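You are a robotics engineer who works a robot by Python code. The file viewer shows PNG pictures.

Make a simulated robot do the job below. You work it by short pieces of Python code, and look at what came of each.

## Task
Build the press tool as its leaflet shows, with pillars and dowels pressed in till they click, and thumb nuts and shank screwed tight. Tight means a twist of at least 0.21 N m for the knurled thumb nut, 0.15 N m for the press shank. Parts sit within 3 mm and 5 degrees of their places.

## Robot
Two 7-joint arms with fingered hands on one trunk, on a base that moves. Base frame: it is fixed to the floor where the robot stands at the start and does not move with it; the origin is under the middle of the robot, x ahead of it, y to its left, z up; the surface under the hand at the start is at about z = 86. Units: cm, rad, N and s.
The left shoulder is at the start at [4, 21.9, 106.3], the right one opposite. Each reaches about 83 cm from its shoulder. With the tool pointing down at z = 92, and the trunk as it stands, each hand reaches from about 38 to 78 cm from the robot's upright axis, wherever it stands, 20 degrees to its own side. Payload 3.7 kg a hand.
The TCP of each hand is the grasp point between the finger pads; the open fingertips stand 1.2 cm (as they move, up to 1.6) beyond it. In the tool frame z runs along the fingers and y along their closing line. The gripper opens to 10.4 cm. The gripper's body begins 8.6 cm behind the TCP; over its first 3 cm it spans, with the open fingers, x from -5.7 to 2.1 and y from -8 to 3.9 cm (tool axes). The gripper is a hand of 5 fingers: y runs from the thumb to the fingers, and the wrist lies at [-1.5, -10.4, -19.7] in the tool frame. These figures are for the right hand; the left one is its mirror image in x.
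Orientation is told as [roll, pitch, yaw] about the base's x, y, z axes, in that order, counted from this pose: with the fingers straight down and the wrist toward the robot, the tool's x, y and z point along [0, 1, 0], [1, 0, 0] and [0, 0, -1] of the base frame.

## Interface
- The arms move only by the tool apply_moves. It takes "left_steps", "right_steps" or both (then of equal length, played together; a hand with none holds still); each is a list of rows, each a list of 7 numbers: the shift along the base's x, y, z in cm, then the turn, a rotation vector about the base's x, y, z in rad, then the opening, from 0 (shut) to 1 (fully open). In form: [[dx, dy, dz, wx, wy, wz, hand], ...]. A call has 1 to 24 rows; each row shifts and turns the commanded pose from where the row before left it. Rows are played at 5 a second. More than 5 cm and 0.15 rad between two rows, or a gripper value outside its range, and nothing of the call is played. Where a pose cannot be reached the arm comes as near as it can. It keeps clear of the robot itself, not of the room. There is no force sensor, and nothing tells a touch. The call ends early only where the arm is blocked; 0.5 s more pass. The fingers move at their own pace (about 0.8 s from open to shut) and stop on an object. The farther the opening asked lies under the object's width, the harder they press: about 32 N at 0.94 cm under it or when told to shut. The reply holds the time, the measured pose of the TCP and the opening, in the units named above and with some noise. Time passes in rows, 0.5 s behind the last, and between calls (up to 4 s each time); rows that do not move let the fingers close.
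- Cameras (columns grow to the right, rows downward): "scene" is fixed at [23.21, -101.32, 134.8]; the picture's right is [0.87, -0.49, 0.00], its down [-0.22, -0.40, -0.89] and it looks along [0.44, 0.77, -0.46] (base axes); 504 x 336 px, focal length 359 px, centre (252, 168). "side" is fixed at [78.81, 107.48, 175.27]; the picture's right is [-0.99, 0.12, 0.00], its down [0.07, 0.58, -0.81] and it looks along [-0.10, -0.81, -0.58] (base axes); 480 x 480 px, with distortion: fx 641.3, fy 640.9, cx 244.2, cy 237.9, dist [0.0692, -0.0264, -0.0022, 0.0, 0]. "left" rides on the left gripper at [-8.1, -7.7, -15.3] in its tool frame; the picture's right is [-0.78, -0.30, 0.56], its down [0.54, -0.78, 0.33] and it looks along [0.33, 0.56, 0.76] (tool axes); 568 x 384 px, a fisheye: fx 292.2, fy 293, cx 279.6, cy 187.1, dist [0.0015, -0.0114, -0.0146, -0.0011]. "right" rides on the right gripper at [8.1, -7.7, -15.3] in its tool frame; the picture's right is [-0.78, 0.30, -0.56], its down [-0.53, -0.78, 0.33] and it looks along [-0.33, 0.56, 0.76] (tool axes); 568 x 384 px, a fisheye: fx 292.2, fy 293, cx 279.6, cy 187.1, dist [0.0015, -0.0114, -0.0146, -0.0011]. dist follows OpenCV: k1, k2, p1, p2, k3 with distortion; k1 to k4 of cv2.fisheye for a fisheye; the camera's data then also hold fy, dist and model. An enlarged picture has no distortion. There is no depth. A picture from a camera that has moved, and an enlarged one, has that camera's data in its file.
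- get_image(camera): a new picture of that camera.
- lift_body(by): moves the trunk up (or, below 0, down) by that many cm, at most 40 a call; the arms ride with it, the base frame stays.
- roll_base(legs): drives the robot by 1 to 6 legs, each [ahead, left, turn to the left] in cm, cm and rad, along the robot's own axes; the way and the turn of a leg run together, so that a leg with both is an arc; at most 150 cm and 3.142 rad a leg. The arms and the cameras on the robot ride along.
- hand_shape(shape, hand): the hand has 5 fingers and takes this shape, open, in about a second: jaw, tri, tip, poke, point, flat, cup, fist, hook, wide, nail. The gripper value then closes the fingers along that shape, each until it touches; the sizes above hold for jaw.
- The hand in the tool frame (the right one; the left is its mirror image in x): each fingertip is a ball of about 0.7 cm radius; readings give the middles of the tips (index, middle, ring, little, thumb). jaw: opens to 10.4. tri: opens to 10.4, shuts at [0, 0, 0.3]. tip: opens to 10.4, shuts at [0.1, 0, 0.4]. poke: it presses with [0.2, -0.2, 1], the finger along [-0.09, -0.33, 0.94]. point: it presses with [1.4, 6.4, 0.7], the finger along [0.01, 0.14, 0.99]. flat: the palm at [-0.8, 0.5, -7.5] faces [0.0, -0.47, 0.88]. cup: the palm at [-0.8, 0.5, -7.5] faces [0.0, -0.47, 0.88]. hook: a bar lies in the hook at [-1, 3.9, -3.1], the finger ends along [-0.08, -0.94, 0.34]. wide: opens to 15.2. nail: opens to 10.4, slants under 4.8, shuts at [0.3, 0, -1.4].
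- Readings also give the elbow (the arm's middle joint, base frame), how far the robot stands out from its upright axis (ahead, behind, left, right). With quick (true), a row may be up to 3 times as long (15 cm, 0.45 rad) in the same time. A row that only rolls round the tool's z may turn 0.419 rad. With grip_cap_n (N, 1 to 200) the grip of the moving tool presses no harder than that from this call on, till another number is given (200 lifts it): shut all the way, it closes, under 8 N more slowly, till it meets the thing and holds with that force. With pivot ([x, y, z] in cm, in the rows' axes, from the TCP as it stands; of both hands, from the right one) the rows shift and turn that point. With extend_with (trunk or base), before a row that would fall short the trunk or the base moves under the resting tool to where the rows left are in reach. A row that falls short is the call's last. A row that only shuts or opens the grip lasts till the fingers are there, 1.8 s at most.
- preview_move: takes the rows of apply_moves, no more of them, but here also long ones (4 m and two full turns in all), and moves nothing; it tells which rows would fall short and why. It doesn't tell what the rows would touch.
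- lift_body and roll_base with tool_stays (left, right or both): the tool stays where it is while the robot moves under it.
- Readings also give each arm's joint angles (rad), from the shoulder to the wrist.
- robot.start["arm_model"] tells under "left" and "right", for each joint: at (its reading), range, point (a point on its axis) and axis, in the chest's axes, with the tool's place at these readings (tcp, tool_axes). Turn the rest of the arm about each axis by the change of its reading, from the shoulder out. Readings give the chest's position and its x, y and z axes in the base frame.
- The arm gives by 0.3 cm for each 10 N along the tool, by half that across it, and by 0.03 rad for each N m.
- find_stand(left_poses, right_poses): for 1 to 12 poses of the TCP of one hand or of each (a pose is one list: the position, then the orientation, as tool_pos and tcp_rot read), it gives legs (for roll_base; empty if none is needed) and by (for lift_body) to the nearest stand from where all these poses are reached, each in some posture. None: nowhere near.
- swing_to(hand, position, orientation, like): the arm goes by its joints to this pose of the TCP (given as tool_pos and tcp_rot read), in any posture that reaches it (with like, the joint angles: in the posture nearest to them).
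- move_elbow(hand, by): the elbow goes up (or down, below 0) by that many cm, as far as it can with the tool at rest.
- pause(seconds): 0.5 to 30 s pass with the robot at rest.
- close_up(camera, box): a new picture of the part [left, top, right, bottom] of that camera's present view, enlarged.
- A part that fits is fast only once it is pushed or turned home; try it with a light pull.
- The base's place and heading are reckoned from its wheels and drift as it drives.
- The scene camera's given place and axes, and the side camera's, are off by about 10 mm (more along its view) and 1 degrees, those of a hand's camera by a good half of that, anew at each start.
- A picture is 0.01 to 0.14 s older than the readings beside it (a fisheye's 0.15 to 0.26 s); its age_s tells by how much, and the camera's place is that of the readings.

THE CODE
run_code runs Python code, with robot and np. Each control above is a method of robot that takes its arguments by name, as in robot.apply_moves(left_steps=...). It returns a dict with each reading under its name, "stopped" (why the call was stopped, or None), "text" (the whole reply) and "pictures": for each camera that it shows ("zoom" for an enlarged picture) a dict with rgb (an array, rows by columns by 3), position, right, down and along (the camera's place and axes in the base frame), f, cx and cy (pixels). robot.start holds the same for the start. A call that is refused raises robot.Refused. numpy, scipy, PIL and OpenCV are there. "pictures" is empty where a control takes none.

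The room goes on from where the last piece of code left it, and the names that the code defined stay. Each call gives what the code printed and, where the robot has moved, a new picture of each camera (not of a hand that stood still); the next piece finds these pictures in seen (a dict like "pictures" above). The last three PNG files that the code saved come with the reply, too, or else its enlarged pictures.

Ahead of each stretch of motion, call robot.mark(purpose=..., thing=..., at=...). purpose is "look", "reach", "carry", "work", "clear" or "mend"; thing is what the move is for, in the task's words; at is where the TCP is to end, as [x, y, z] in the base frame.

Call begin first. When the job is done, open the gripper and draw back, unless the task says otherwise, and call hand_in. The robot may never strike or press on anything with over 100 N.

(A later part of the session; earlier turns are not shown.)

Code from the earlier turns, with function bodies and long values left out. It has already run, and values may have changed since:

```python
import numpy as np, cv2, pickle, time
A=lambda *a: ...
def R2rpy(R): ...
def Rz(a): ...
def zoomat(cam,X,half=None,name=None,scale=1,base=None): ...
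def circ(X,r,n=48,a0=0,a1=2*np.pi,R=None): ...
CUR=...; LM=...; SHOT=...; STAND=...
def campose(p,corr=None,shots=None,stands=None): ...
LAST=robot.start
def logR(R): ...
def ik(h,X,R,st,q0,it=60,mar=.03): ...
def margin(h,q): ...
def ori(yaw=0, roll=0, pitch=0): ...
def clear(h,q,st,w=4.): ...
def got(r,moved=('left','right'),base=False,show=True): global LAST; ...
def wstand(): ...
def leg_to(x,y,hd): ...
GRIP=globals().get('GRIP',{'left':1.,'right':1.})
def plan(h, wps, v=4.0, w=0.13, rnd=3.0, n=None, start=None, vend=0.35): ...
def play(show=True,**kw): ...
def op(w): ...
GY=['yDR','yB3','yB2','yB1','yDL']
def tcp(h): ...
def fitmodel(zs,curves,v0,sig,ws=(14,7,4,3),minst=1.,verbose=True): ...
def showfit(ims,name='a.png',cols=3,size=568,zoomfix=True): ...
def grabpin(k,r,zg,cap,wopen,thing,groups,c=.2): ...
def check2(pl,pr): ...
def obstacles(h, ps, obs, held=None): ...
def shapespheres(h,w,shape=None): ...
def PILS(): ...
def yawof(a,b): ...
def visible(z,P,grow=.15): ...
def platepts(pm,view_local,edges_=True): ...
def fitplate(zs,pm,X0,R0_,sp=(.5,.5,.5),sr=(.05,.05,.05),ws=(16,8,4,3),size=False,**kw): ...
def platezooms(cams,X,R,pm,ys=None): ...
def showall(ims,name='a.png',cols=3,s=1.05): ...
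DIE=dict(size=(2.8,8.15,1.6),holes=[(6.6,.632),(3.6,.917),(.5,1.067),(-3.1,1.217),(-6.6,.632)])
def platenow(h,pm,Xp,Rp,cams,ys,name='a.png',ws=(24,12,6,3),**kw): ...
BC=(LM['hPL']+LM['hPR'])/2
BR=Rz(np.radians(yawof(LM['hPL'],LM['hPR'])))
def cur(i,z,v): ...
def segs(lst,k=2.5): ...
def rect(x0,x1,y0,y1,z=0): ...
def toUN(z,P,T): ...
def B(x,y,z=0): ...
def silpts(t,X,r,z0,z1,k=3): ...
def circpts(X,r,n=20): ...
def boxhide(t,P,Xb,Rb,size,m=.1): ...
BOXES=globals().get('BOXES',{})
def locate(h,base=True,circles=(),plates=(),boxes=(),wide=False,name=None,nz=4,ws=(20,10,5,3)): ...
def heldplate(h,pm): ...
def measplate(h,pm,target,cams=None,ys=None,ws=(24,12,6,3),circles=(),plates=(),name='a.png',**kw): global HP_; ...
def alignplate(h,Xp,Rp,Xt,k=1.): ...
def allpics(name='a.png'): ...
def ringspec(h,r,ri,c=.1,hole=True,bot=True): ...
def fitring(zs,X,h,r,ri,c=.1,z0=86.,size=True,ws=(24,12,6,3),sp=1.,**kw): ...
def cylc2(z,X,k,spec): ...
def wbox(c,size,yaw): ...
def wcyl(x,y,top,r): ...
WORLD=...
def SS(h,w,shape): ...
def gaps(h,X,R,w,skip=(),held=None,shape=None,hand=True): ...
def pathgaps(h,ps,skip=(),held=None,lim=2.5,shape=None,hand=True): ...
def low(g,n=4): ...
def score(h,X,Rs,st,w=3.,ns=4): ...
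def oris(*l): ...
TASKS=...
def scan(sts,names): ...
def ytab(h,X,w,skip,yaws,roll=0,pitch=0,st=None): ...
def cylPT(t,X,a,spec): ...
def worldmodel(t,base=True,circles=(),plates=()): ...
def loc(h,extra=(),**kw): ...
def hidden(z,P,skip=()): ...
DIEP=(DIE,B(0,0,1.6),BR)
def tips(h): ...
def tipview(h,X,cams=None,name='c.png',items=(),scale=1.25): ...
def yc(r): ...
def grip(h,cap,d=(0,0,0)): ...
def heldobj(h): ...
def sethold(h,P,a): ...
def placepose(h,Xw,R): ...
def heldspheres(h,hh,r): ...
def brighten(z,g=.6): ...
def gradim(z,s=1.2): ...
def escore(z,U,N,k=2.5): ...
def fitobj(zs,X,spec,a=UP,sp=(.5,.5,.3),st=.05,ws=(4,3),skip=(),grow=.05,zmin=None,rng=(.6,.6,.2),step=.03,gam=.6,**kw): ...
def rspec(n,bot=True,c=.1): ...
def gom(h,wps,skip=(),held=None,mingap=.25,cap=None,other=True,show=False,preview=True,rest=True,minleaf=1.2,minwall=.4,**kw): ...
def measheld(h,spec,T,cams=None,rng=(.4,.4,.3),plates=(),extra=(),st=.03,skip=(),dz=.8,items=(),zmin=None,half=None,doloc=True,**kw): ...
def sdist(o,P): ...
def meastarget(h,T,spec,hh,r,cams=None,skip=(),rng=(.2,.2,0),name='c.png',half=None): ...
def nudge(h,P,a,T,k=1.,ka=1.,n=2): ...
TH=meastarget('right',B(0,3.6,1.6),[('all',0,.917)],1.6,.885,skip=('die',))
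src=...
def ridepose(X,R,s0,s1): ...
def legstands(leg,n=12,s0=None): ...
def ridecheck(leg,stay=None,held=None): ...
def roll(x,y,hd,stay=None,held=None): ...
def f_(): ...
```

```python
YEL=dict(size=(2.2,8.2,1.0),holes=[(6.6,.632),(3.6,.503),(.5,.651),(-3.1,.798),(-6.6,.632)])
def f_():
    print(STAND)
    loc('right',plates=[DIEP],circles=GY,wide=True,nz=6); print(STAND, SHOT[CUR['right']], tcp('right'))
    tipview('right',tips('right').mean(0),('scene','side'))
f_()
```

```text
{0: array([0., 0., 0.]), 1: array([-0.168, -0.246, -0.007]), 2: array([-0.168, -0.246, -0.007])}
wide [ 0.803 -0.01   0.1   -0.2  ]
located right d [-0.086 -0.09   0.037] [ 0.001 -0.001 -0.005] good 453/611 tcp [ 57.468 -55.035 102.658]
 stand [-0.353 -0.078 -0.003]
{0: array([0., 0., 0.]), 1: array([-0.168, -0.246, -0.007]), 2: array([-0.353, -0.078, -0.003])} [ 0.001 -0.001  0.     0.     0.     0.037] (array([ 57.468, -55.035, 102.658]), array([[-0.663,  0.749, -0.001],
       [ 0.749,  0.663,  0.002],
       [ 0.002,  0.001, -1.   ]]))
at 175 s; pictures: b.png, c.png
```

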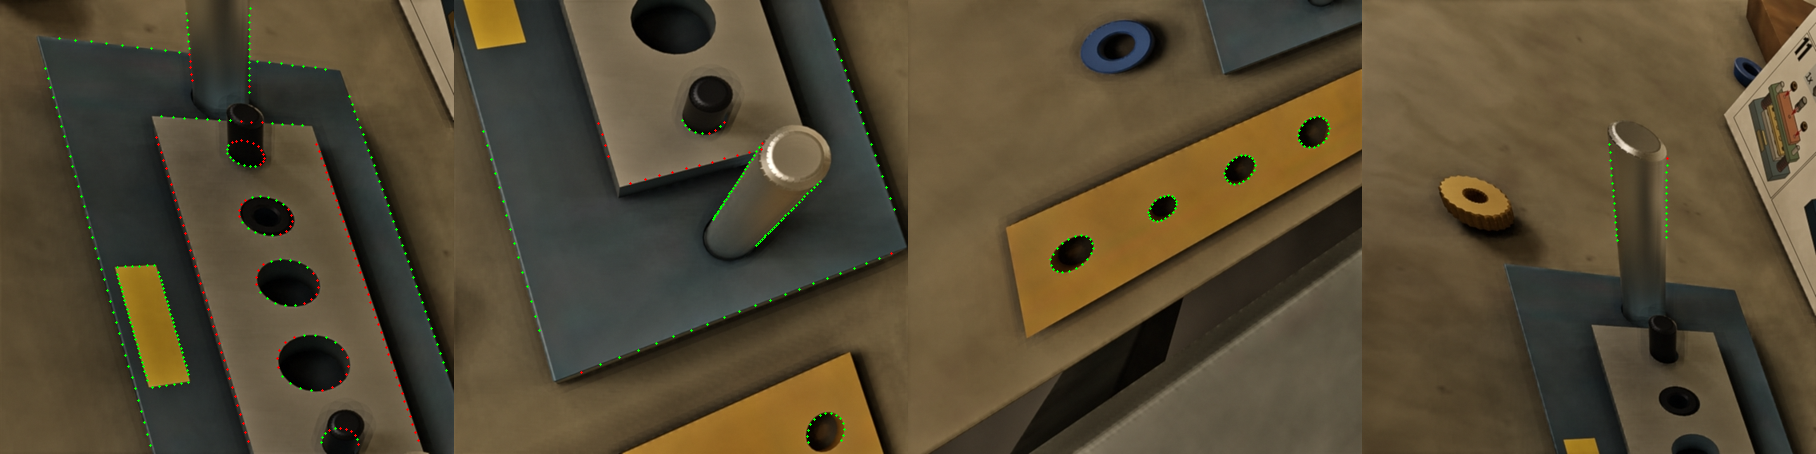

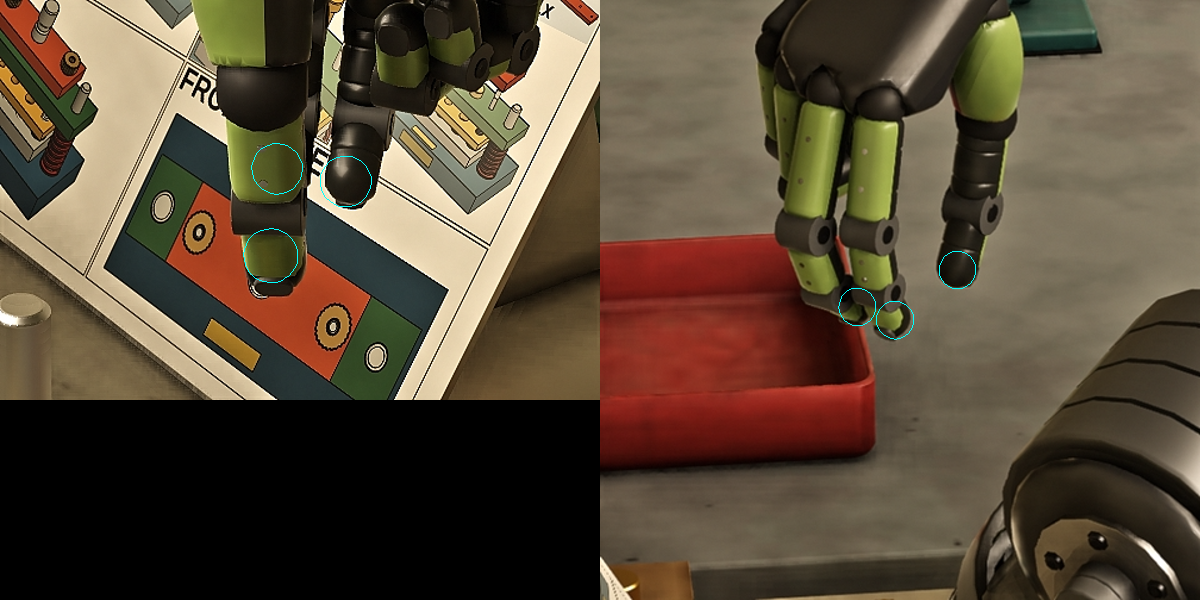

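```python
def f_():
    global DIEP,YP,YR
    zs=platezooms(('right','scene'),B(0,0,1.6),BR,DIE,{'right':[3,-4]}); pm=dict(size=DIE['size'],holes=DIE['holes'][1:4])
    X,R,ims=fitplate(zs,pm,B(0,0,1.6),BR,size=True,ws=(8,4,3)); print((X-BC)@BR,logR(BR.T@R)); showall(ims,'a.png')
    Y0=(LM['yDL']+LM['yDR'])/2; R_=Rz(np.radians(yawof(LM['yDL'],LM['yDR']))); zs=platezooms(('right','scene'),Y0,R_,YEL,{'right':[4,-4],'scene':[3,-3]})
    YP,YR,ims=fitplate(zs,YEL,Y0,R_,size=True,ws=(8,4,3)); print(YP,np.degrees(logR(YR))); showall(ims,'b.png',cols=2)
    zs=[zoomat(c,(58.27,-58.43,87)) for c in('right','scene')]
    P,a,ims=fitobj(zs,A(58.27,-58.43,86),[('all',1.4,.5),('far',1.3,.4,60),('far',1.4,1.28,70),('sil',.6,1.2,1.38)],st=.002,skip=('nutR',),rng=(.3,.3,.3)); print(P); showfit(ims,'c.png')
f_()
```

```text
fit [ 51.886 -40.697  90.449  -0.002  -0.06   -0.001   2.767   8.184   1.686] ['right 174/217', 'right 182/217', 'scene 107/201']
[ 0.037 -0.071  1.673] [-0.001 -0.06  -0.001]
fit [ 46.07  -58.469  86.991   0.001  -0.      0.001   2.2     8.203   1.018] ['right 245/245', 'right 172/245', 'scene 206/256', 'scene 195/256']
[ 46.07  -58.469  86.991] [ 0.041 -0.043 88.462]
fit [ 58.275 -58.445  85.993   0.     -0.   ] ['right 75/97', 'scene 94/97']
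[ 58.275 -58.445  85.993]
at 175 s; pictures: a.png, b.png, c.png
```

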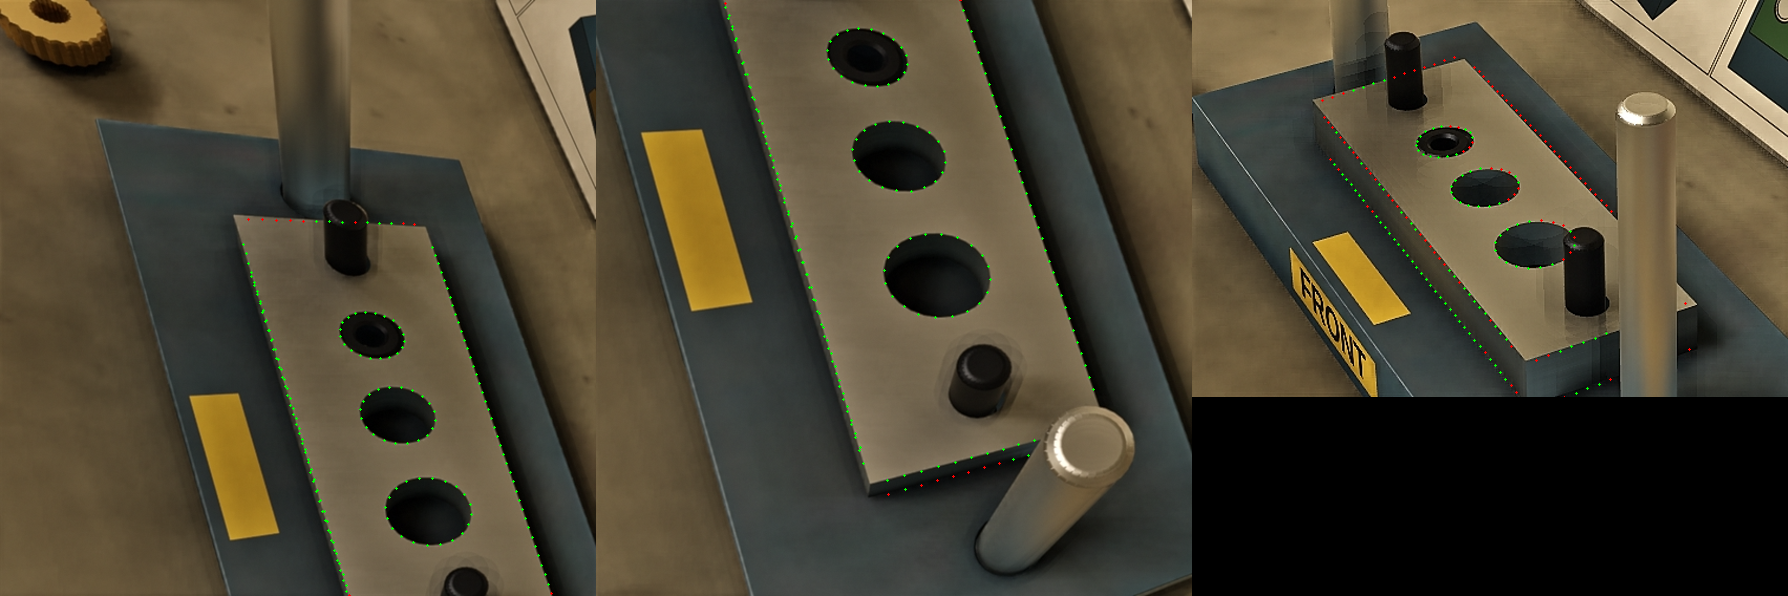

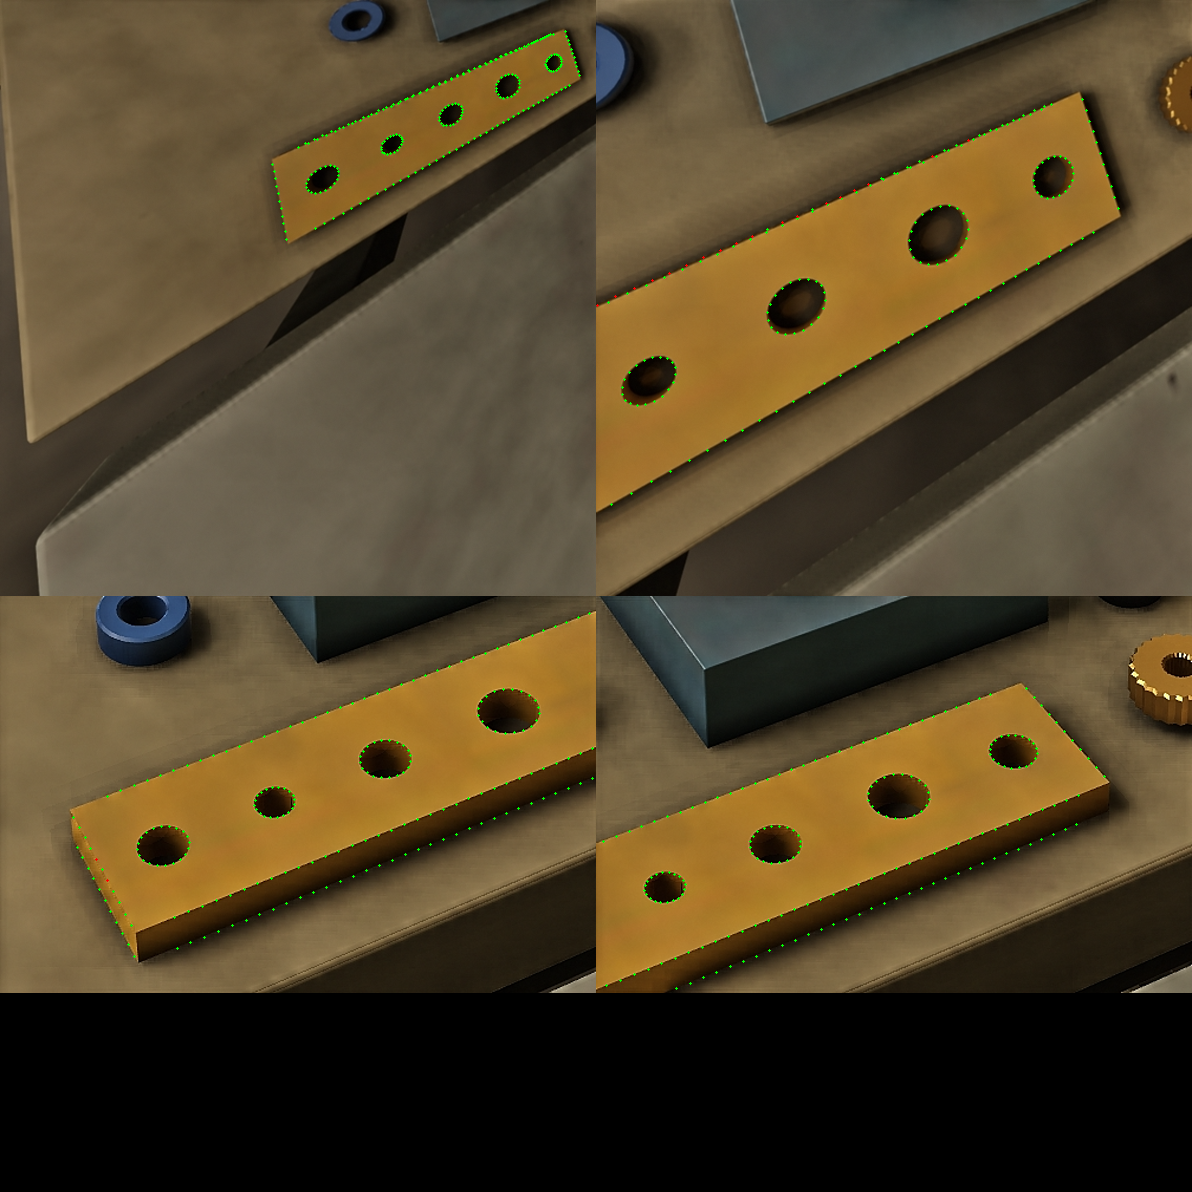

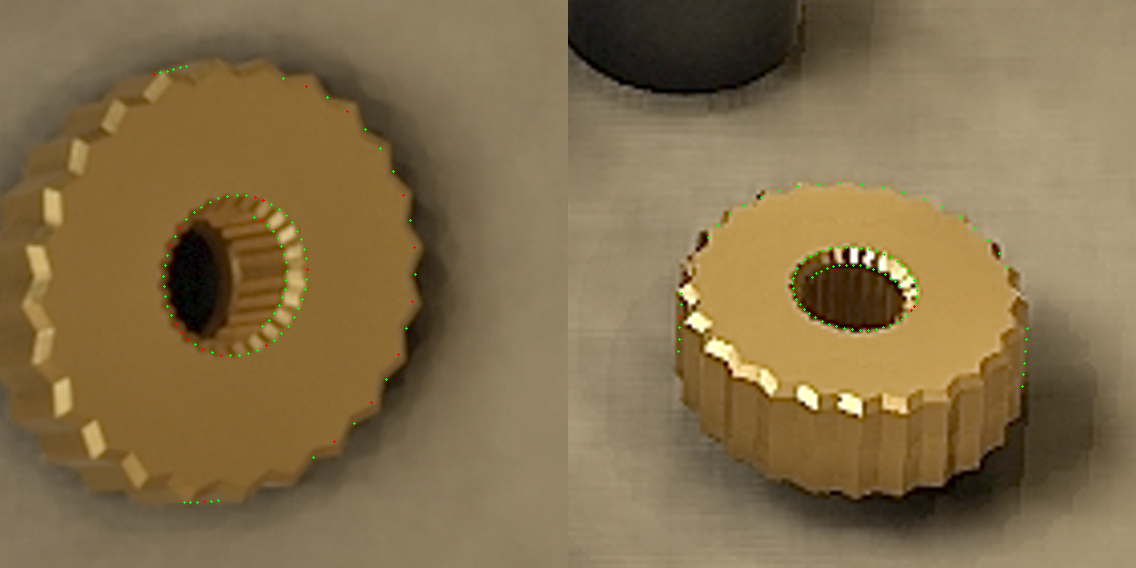

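```python
def f_():
    global DIEP
    pm=dict(size=(2.8,8.2,1.6),holes=DIE['holes'][1:4]); zs=platezooms(('right','scene'),B(0,0,1.6),BR,DIE,{'right':[3,-4],'scene':[2,-3]})
    X,R,ims=fitplate(zs,pm,B(0.03,0,1.6),BR,ws=(3,3,3),sr=(.01,.01,.01)); print((X-BC)@BR,logR(BR.T@R)); showall(ims,'a.png',cols=2)
    DIEP=(pm,X,R)
f_()
```

```text
fit [ 51.902 -40.68   90.411   0.001  -0.004  -0.   ] ['right 178/217', 'right 180/217', 'scene 179/202', 'scene 192/202']
[ 0.052 -0.054  1.635] [ 0.001 -0.004 -0.   ]
at 175 s; pictures: a.png
```

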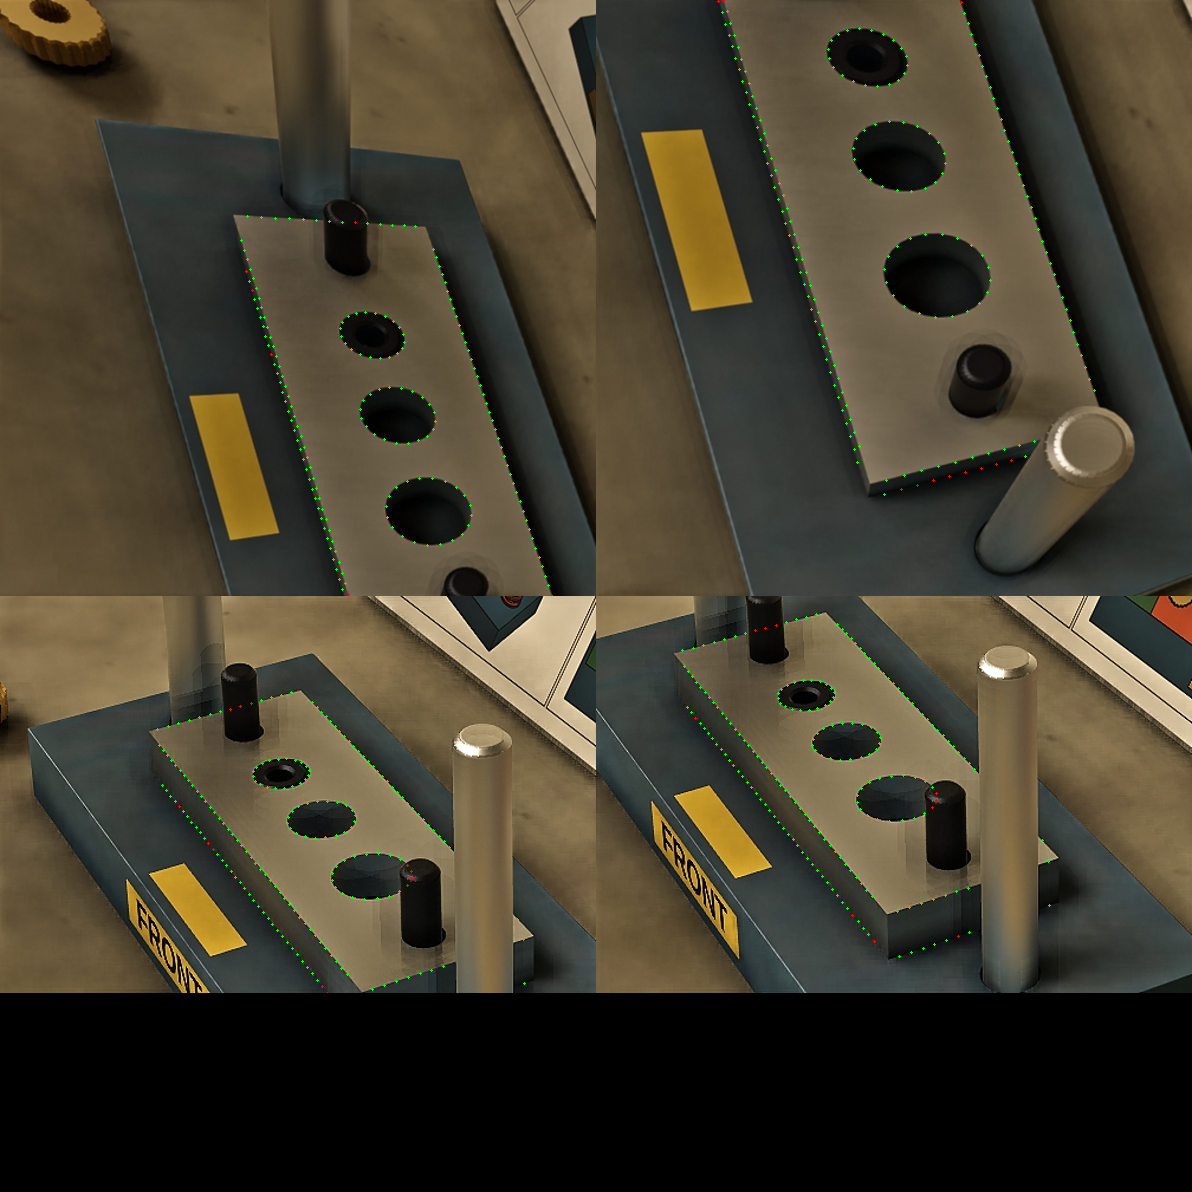

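```python
DIEP=(DIEP[0],A(DIEP[1][0],DIEP[1][1],90.39),BR); YELP=(YEL,YP,YR)
src='''
def hovermeas(h,n,X0,spec=None,plates=(),extra=(),cams=None,doloc=True,rng=(.6,.6,.06),dz=.8,**kw):
    if doloc: loc(h,plates=plates,extra=extra,**kw)
    zs=[zoomat(c,A(X0)+A(0,0,dz)) for c in cams or (h,'scene')]
    P,a,ims=fitobj(zs,A(X0),spec or rspec(n),sp=(.3,.3,.03),st=.004,skip=(n,),rng=rng); showfit(ims,size=500); X,R=tcp(h); print(n,P,'d',P-X0,'in tool',(P-X)@R,'score %.2f'%fitobj.score); return P
'''
open('lib17.py','a').write(src); exec(src)
def f_():
    global PB
    Rg=ori(45); X0=A(59.985,-53.656,86); Xg=X0+A(0,0,1.28)-Rg@A(0,0,.36)
    gom('right',[(Xg+A(0,0,8),Rg,op(3.2)),(Xg+A(0,0,1.8),None,None,3)],rnd=3)
    PB=hovermeas('right','bushM',X0,plates=[DIEP,YELP])
f_()
```

```text
right 6 rows {'leaf': (3.87, 6), 'wall': (30.87, 5), 'chest': (10.37, 6), 'armz': (104.17, 6), '-err': (-0.02, 6), 'jm': (0.73, 0)} q [ 1.138  0.43  -1.187  1.078  1.635 -1.112 -0.911] elb [ 24.411 -60.216 110.684]
gaps right {'bushM': (1.29, 6), 'base': (1.34, 6), 'nutR': (1.77, 6), 'bench': (2.36, 6)}
arm-arm (32.2, 0)
preview: ['every row is in reach']
at [ 59.987 -53.703  89.38 ] want [ 59.985 -53.656  89.44 ] q [1.141, 0.433, -1.187, 1.086, 1.63, -1.112, -0.901] w 3.13
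located right d [-0.001 -0.104 -0.026] [-0.002  0.003 -0.   ] good 359/398 tcp [ 59.985 -53.808  89.354]
fit [ 60.004 -53.642  85.998  -0.008   0.008] ['right 136/172', 'scene 56/64']
bushM [ 60.004 -53.642  85.998] d [ 0.019  0.014 -0.002] in tool [0.103 0.15  3.356] score 0.74
at 177 s; pictures: scene, right, side, b.png, a.png
```

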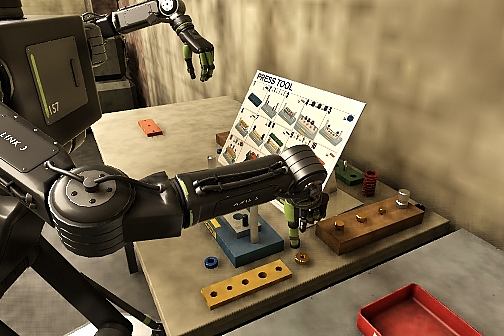

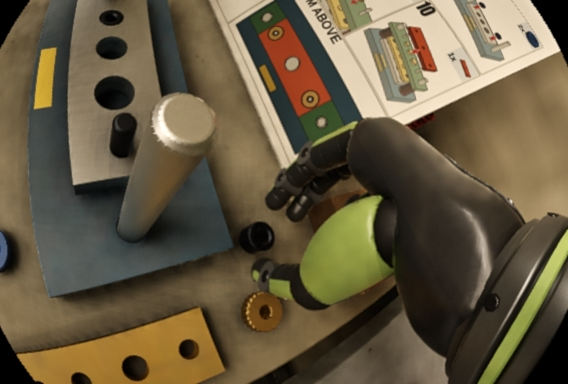

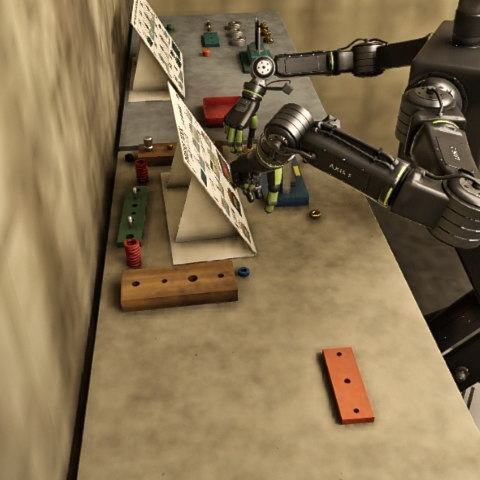

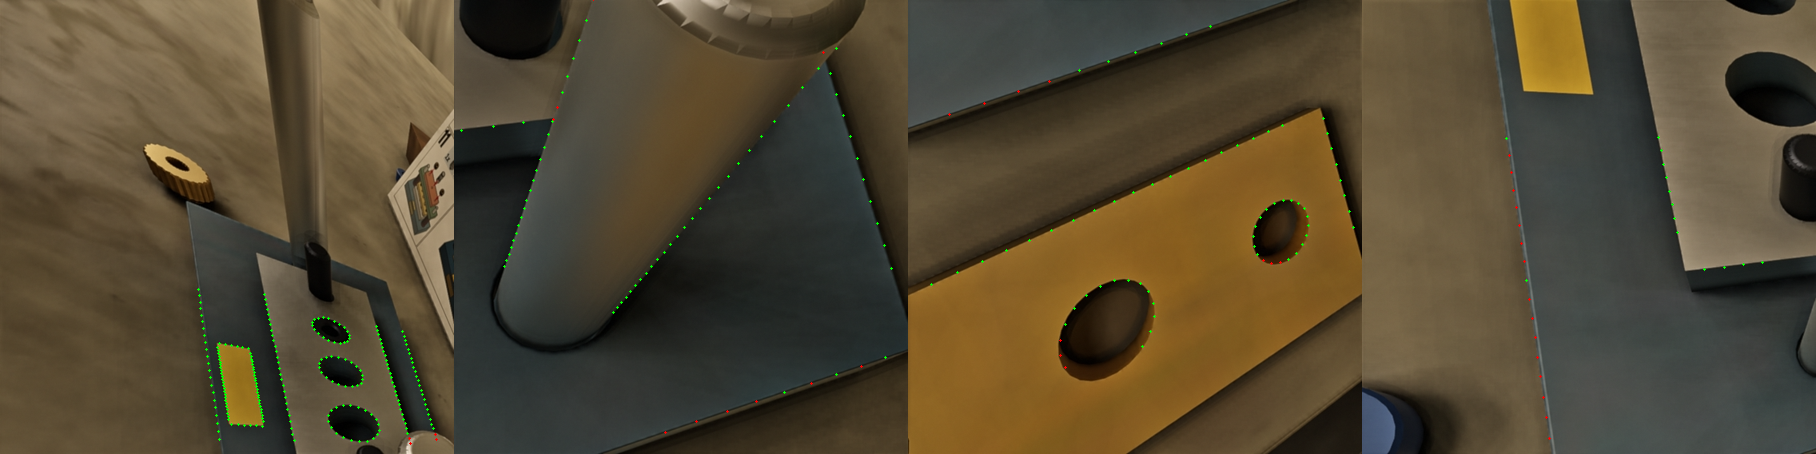

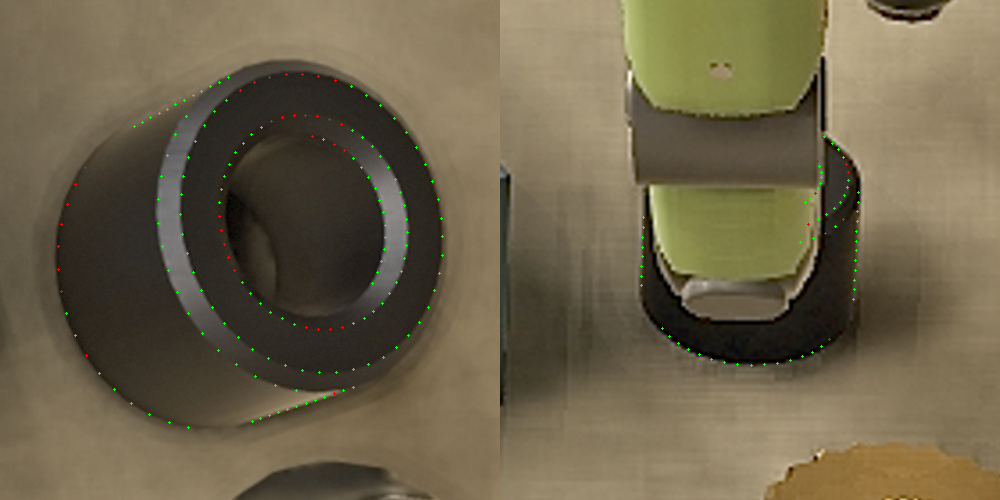

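```python
src='''
def grabring(h,n,P,zt,Rg,cap,w,ty=-.12,spec=None,rng=(.5,.5,.08),cams=None,skip=(),dz=.8,doloc=True,**kw):
    Xg=A(P[0],P[1],P[2]+zt-.36)-Rg@A(0,ty,.36); ps=plan(h,[(Xg,Rg,op(w),1.2)],rnd=0); pathgaps(h,ps,skip=skip,lim=1.5); sh=SHOT[CUR[h]].copy()
    ps=ps+[(ps[-1][0],ps[-1][1],ps[-1][2]),(ps[-1][0],ps[-1][1],0.)]
    play(**{h:ps},grip_cap_n=cap,show=False,hold=1); SHOT[CUR[h]]=sh; print('w',LAST[h+'_grip_width'],LAST[h+'_fingertips'])
    if doloc: loc(h,**kw)
    zs=[zoomat(c,P+A(0,0,dz)) for c in cams or (h,'scene')]
    P2,a,ims=fitobj(zs,P,spec or rspec(n),sp=(.3,.3,.06),st=.04,skip=(n,),rng=rng); showfit(ims,size=500); print('moved',P2-P,'tilt',a[:2],'score %.2f'%fitobj.score); sethold(h,P2,a)
'''
open('lib17.py','a').write(src); exec(src)
grabring('right','bushM',PB,1.62,ori(45),6,2.9,plates=[DIEP,YELP],name=None)
```

```text
gaps right {'bushM': (0.27, 2), 'bench': (0.54, 2), 'nutR': (0.97, 2), 'base': (1.21, 2)}
w 1.0 [[0.91, 1.27, 0.47], [-0.79, 1.29, 0.39], [-2.51, -0.69, -6.13], [-3.61, -0.79, -6.72], [-0.1, -1.59, 0.27]]
located right d [ 0.104 -0.067 -0.056] [-0.002  0.002 -0.   ] good 303/338 tcp [ 60.176 -53.475  87.629]
fit [ 60.035 -53.607  86.133  -0.005   0.004] ['right 111/133', 'scene 26/43']
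moved [0.031 0.035 0.136] tilt [-0.005  0.004] score 0.66
held {'p': array([ 0.001, -0.196,  1.495]), 'a': array([ 0.01 ,  0.001, -1.   ])}
at 180 s; pictures: scene, right, side, a.png
```

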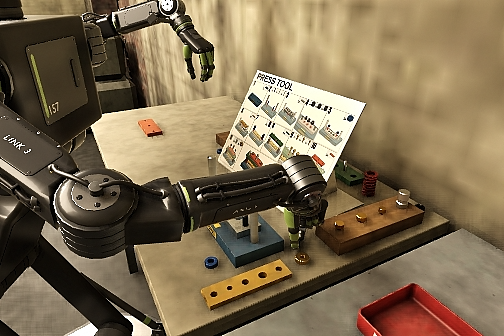

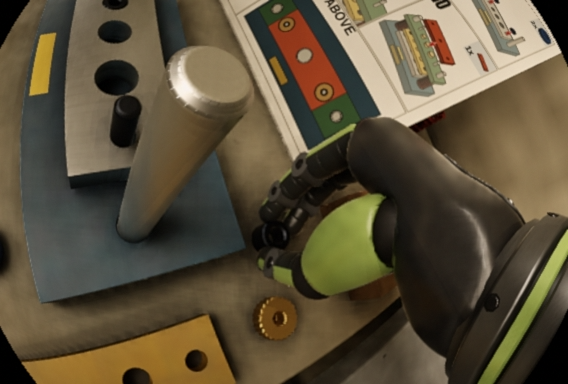

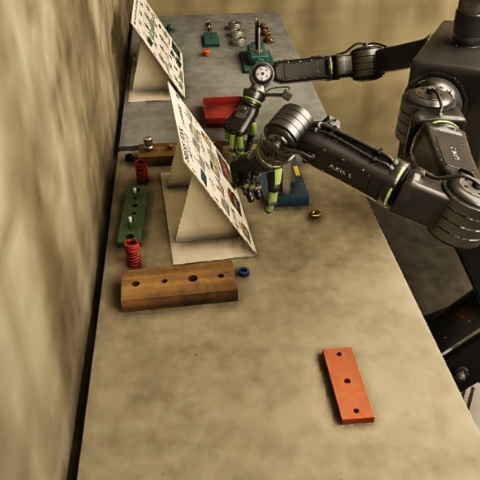

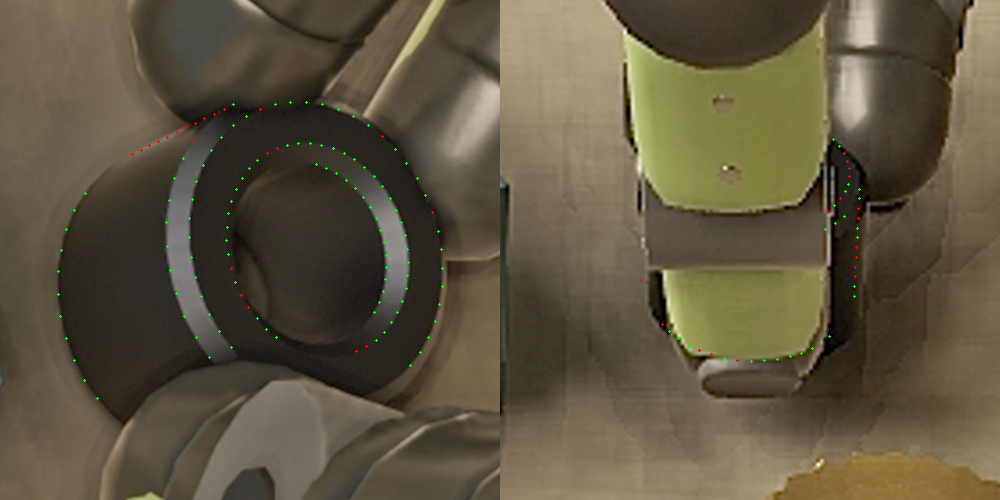

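```python
def f_():
    global TH
    WORLD.pop('bushM'); X,R=tcp('right'); T=DIEP[1]+BR@A(0,.5,0); Xp,Rp=placepose('right',T+A(0,0,.7),ori(-5))
    robot.mark(purpose='carry',thing='middle die bush',at=list(map(float,Xp-A(0,0,1.1))))
    gom('right',[(X+A(0,0,8),None,None),(A(57.5,-48,101.5),ori(25),None),(Xp+A(0,0,6),Rp,None),(Xp,None,None,3)],held=heldspheres('right',1.6,1.035),rnd=4,skip=('bench',))
    measheld('right',rspec('bushM'),T,plates=[DIEP],items=[('loop',circ(T,1.067),(255,255,0))],name=None)
    TH=meastarget('right',T,[('all',0,1.067)],1.6,1.035,skip=('die',))
f_()
```

```text
right 13 rows {'leaf': (3.76, 0), 'wall': (31.34, 2), 'chest': (10.04, 0), 'armz': (102.34, 0), '-err': (-0.02, 1), 'jm': (0.44, 10)} q [ 1.124  0.549 -1.422  2.038  0.66  -1.279  1.012] elb [ 21.142 -62.028 110.521]
gaps right {'die': (0.71, 13), 'base': (1.2, 0), 'PR': (1.99, 0), 'nutR': (2.02, 0), 'blockB': (2.03, 0)}
arm-arm (28.4, 10)
preview: ['every row is in reach']
at [ 52.113 -39.99   92.436] want [ 52.104 -40.213  92.586] q [1.108, 0.539, -1.401, 2.039, 0.654, -1.299, 0.997] w 1.12
located right d [ 0.136 -0.091  0.002] [ 0.005 -0.002 -0.001] good 249/281 tcp [ 52.249 -40.081  92.438]
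fit [ 52.108 -40.17   90.808   0.001   0.042] ['right 96/130', 'scene 146/153']
held {'p': array([-0.116, -0.135,  1.629]), 'a': array([ 0.052, -0.001, -0.999])}
off [0.195 0.011 0.418] tilt [0.001 0.042] score 0.59
fit [ 51.92  -40.162  90.375  -0.     -0.   ] ['right 17/18', 'scene 31/31']
target d [ 0.007  0.018 -0.015] off [ 0.188 -0.008  0.433]
at 183 s; pictures: scene, right, side, a.png, c.png
```

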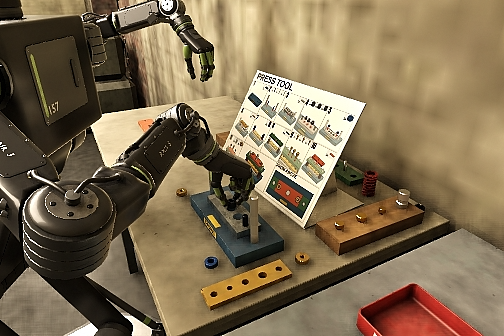

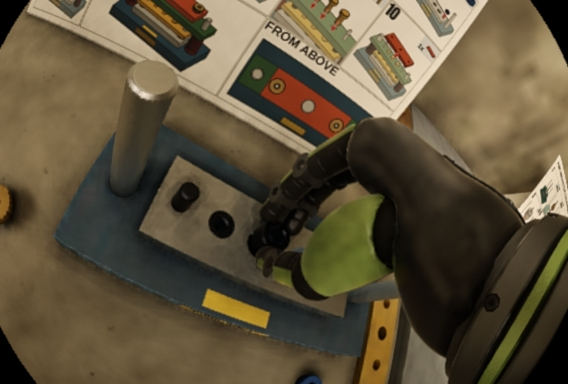

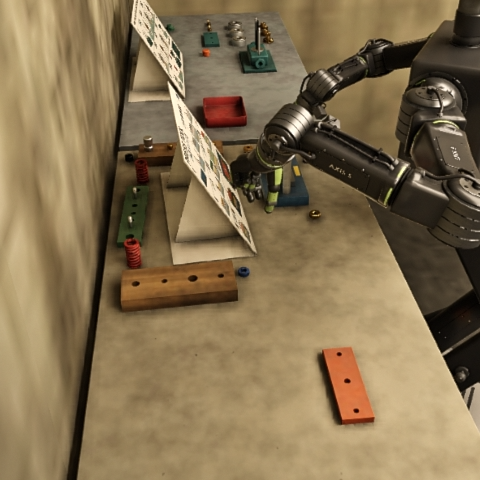

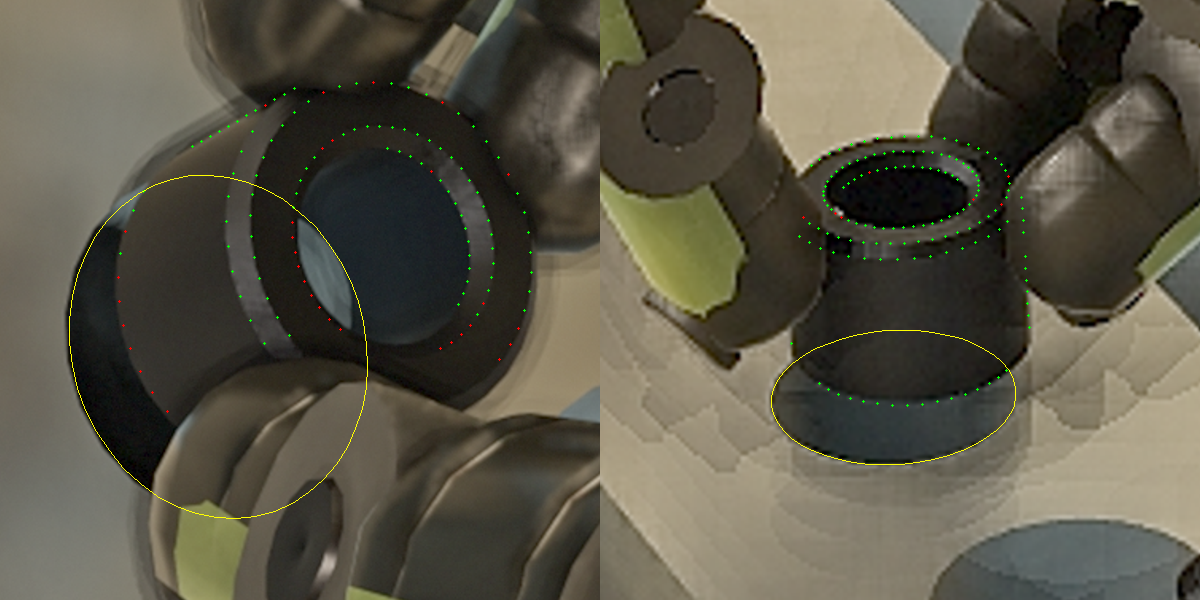

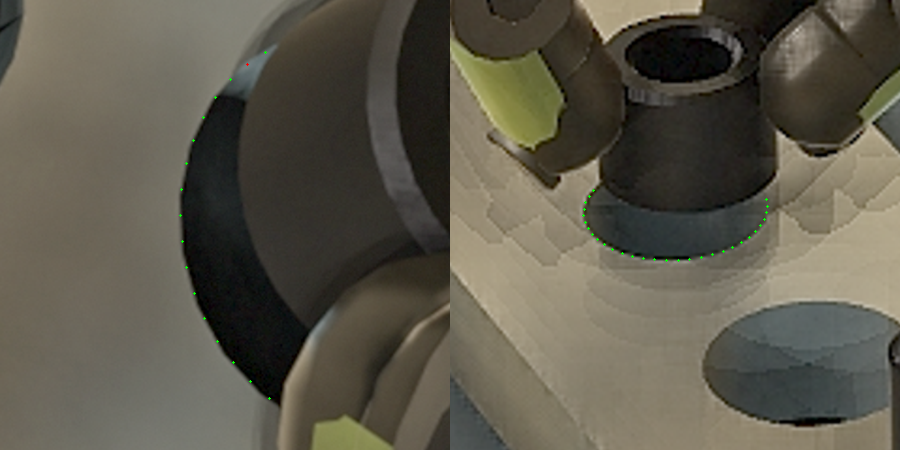

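```python
src='''
def ringinsert(h,n,T,rh,depth,plates,ka=.6,tol=.13,z1=.17,spec=None,spec2=None,**kw):
    P,a=heldobj(h); nudge(h,P,a,T+A(0,0,z1),ka=ka); it=[('loop',circ(T,rh),(255,255,0))]
    P,a=measheld(h,spec or rspec(n),T,plates=plates,items=it,rng=(.2,.2,.2),name=None,**kw); o=P-T
    if np.hypot(*o[:2])>tol: print('not yet'); return False
    m=max(int(np.ceil(depth/.22)),1)
    play(**{h:[[-.8*o[0],-.8*o[1],-o[2],0,0,0,0]]+[[0,0,-depth/m,0,0,0,0]]*m},show=False)
    P,a=measheld(h,spec2 or rspec(n,bot=False),T,plates=plates,items=it,rng=(.2,.2,.3),name=None,**kw); return True
'''
open('lib17.py','a').write(src); exec(src)
ringinsert('right','bushM',TH,1.067,.45,[DIEP])
```

```text
located right d [ 0.121 -0.063 -0.084] [ 0.002 -0.003  0.001] good 265/284 tcp [ 52.034 -40.259  92.302]
fit [ 51.893 -40.334  90.663   0.003   0.032] ['right 90/130', 'scene 139/152']
held {'p': array([-0.135, -0.149,  1.635]), 'a': array([ 0.061,  0.009, -0.998])}
off [-0.027 -0.172  0.288] tilt [0.003 0.032] score 0.63
not yet
at 185 s; pictures: scene, side, a.png
```

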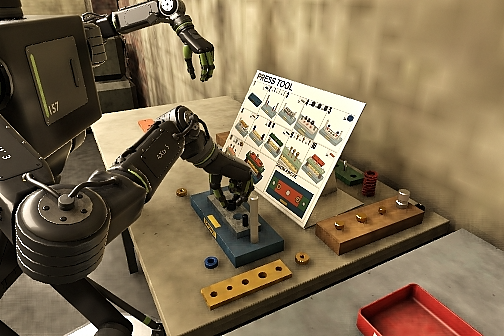

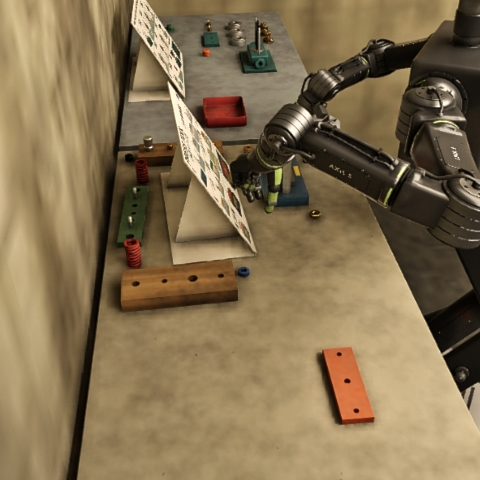

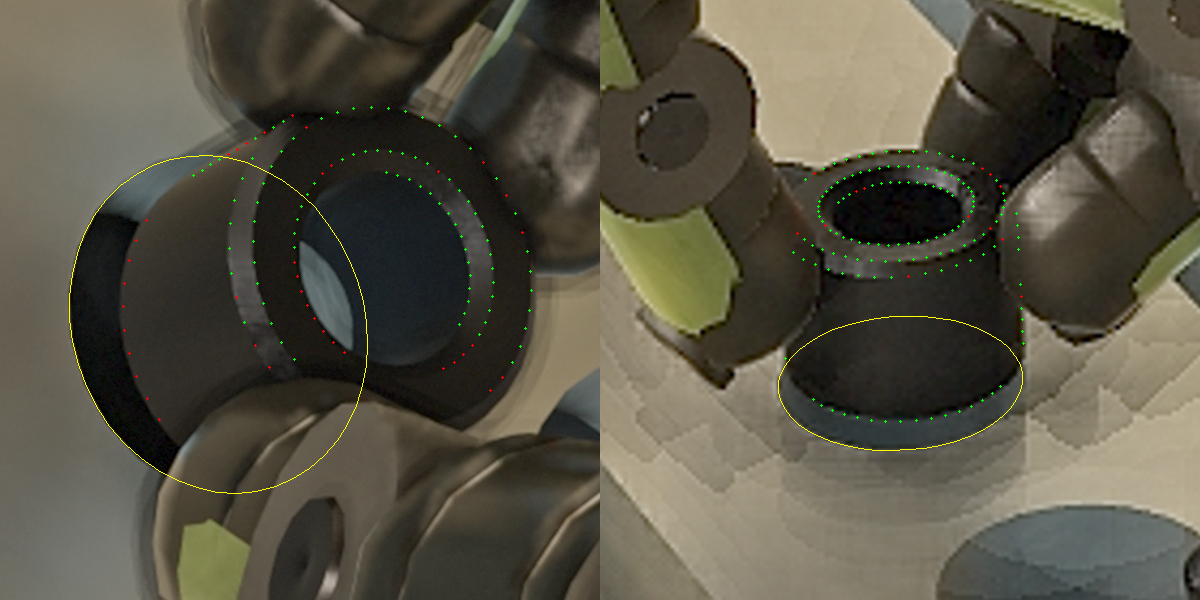

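```python
ringinsert('right','bushM',TH,1.067,.45,[DIEP],ka=0,z1=.12)
```

```text
located right d [ 0.26   0.048 -0.029] [ 0.004 -0.002 -0.001] good 248/283 tcp [ 51.985 -40.117  92.151]
fit [ 51.844 -40.186  90.518   0.001   0.029] ['right 91/131', 'scene 144/153']
held {'p': array([-0.128, -0.149,  1.629]), 'a': array([ 0.059,  0.007, -0.998])}
off [-0.076 -0.024  0.142] tilt [0.001 0.029] score 0.63
located right d [ 0.153 -0.208  0.128] [ 0.003 -0.002 -0.   ] good 244/271 tcp [ 52.099 -40.216  91.64 ]
fit [ 52.015 -40.248  89.985  -0.008   0.01 ] ['right 100/126', 'scene 116/138']
held {'p': array([-0.088, -0.096,  1.652]), 'a': array([ 0.039,  0.001, -0.999])}
off [ 0.095 -0.086 -0.39 ] tilt [-0.008  0.01 ] score 0.58
at 187 s; pictures: scene, right, side, a.png
```

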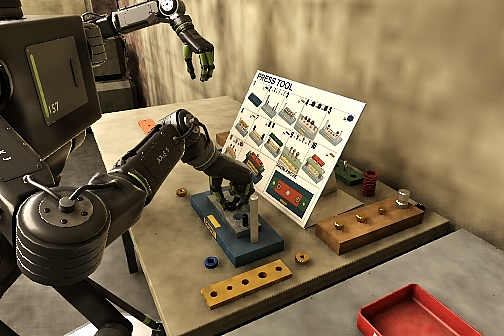

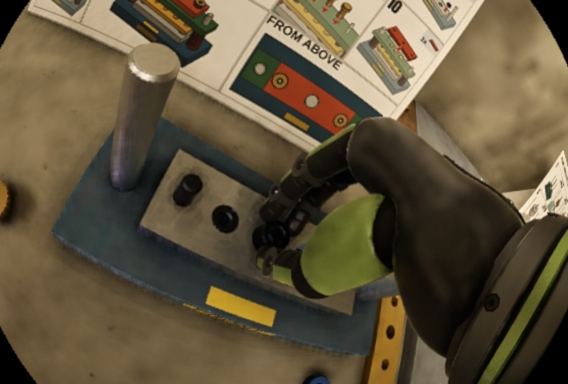

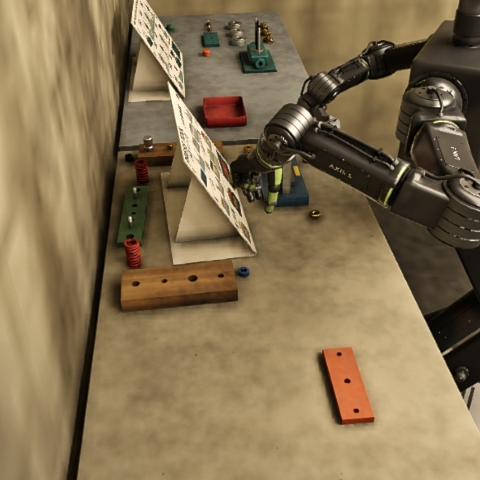

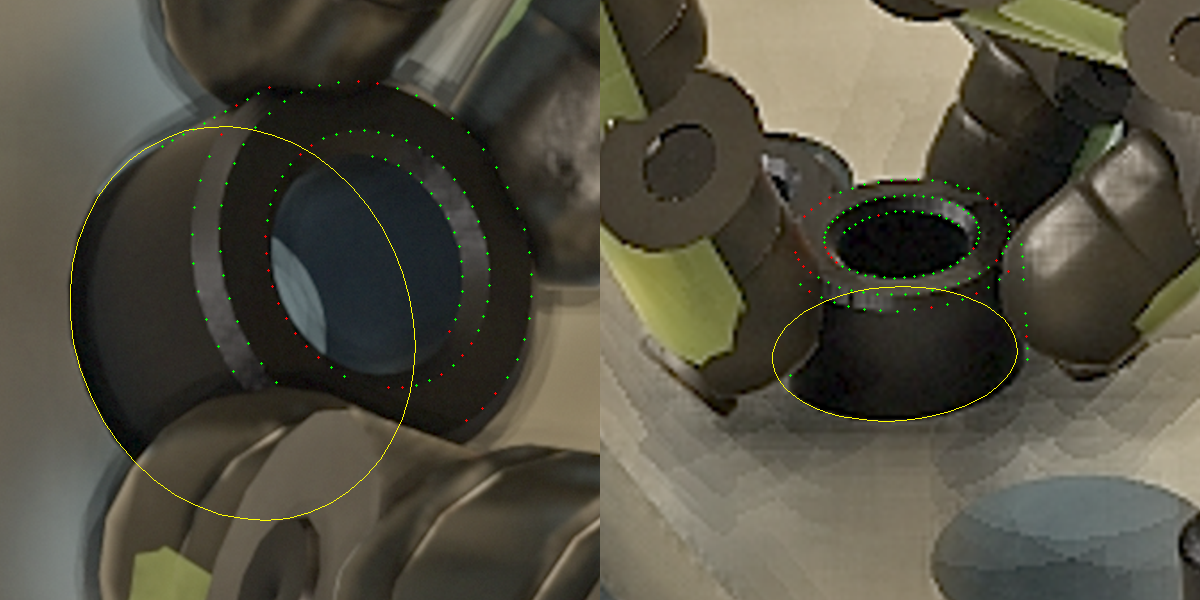

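```python
def letgo(h,w,thing,dz=.3):
    X,R=tcp(h); robot.mark(purpose='clear',thing=thing,at=list(map(float,X+A(0,0,3))))
    play(**{h:[[0,0,0,0,0,0,op(w)],[0,0,dz,0,0,0,op(w)]]},show=False)
def checkbase(cams=('scene',),name='b.png',plates=()):
    zs=[zoomat(c,B(0,y,2),42 if c=='scene' else 40) for c in cams for y in(7,-7)]; zs=[z for z in zs if z is not None]; S=[]
    for z in zs:
        P,T=worldmodel(campose(z)[1],True,(),plates); ok=visible(z,P,.25,-.12)&~hidden(z,P,('base','PL','PR','die') )
        for bx in BOXES.values(): ok&=~boxhide(campose(z)[1],P,*bx)
        S.append((P[ok],T[ok]))
    def cur(i,z,v): R=Rz(v[2]); return toUN(z,(S[i][0]-BC)@R.T+BC+A(v[0],v[1],0),S[i][1]@R.T)
    v,ims=fitmodel(zs,cur,[0,0,0],[.3,.3,.03],ws=(10,6,4,3)); showall(ims,name,cols=2,s=1.3); return v
letgo('right',3.0,'middle die bush')
tipview('right',TH,('right','scene'),items=[('loop',circ(TH,1.067),(255,255,0))],name='a.png',scale=1.3)
checkbase()
```

```text
fit [0.007 0.003 0.001] ['scene 102/227', 'scene 170/227']
at 189 s; pictures: scene, right, side, a.png, b.png
```

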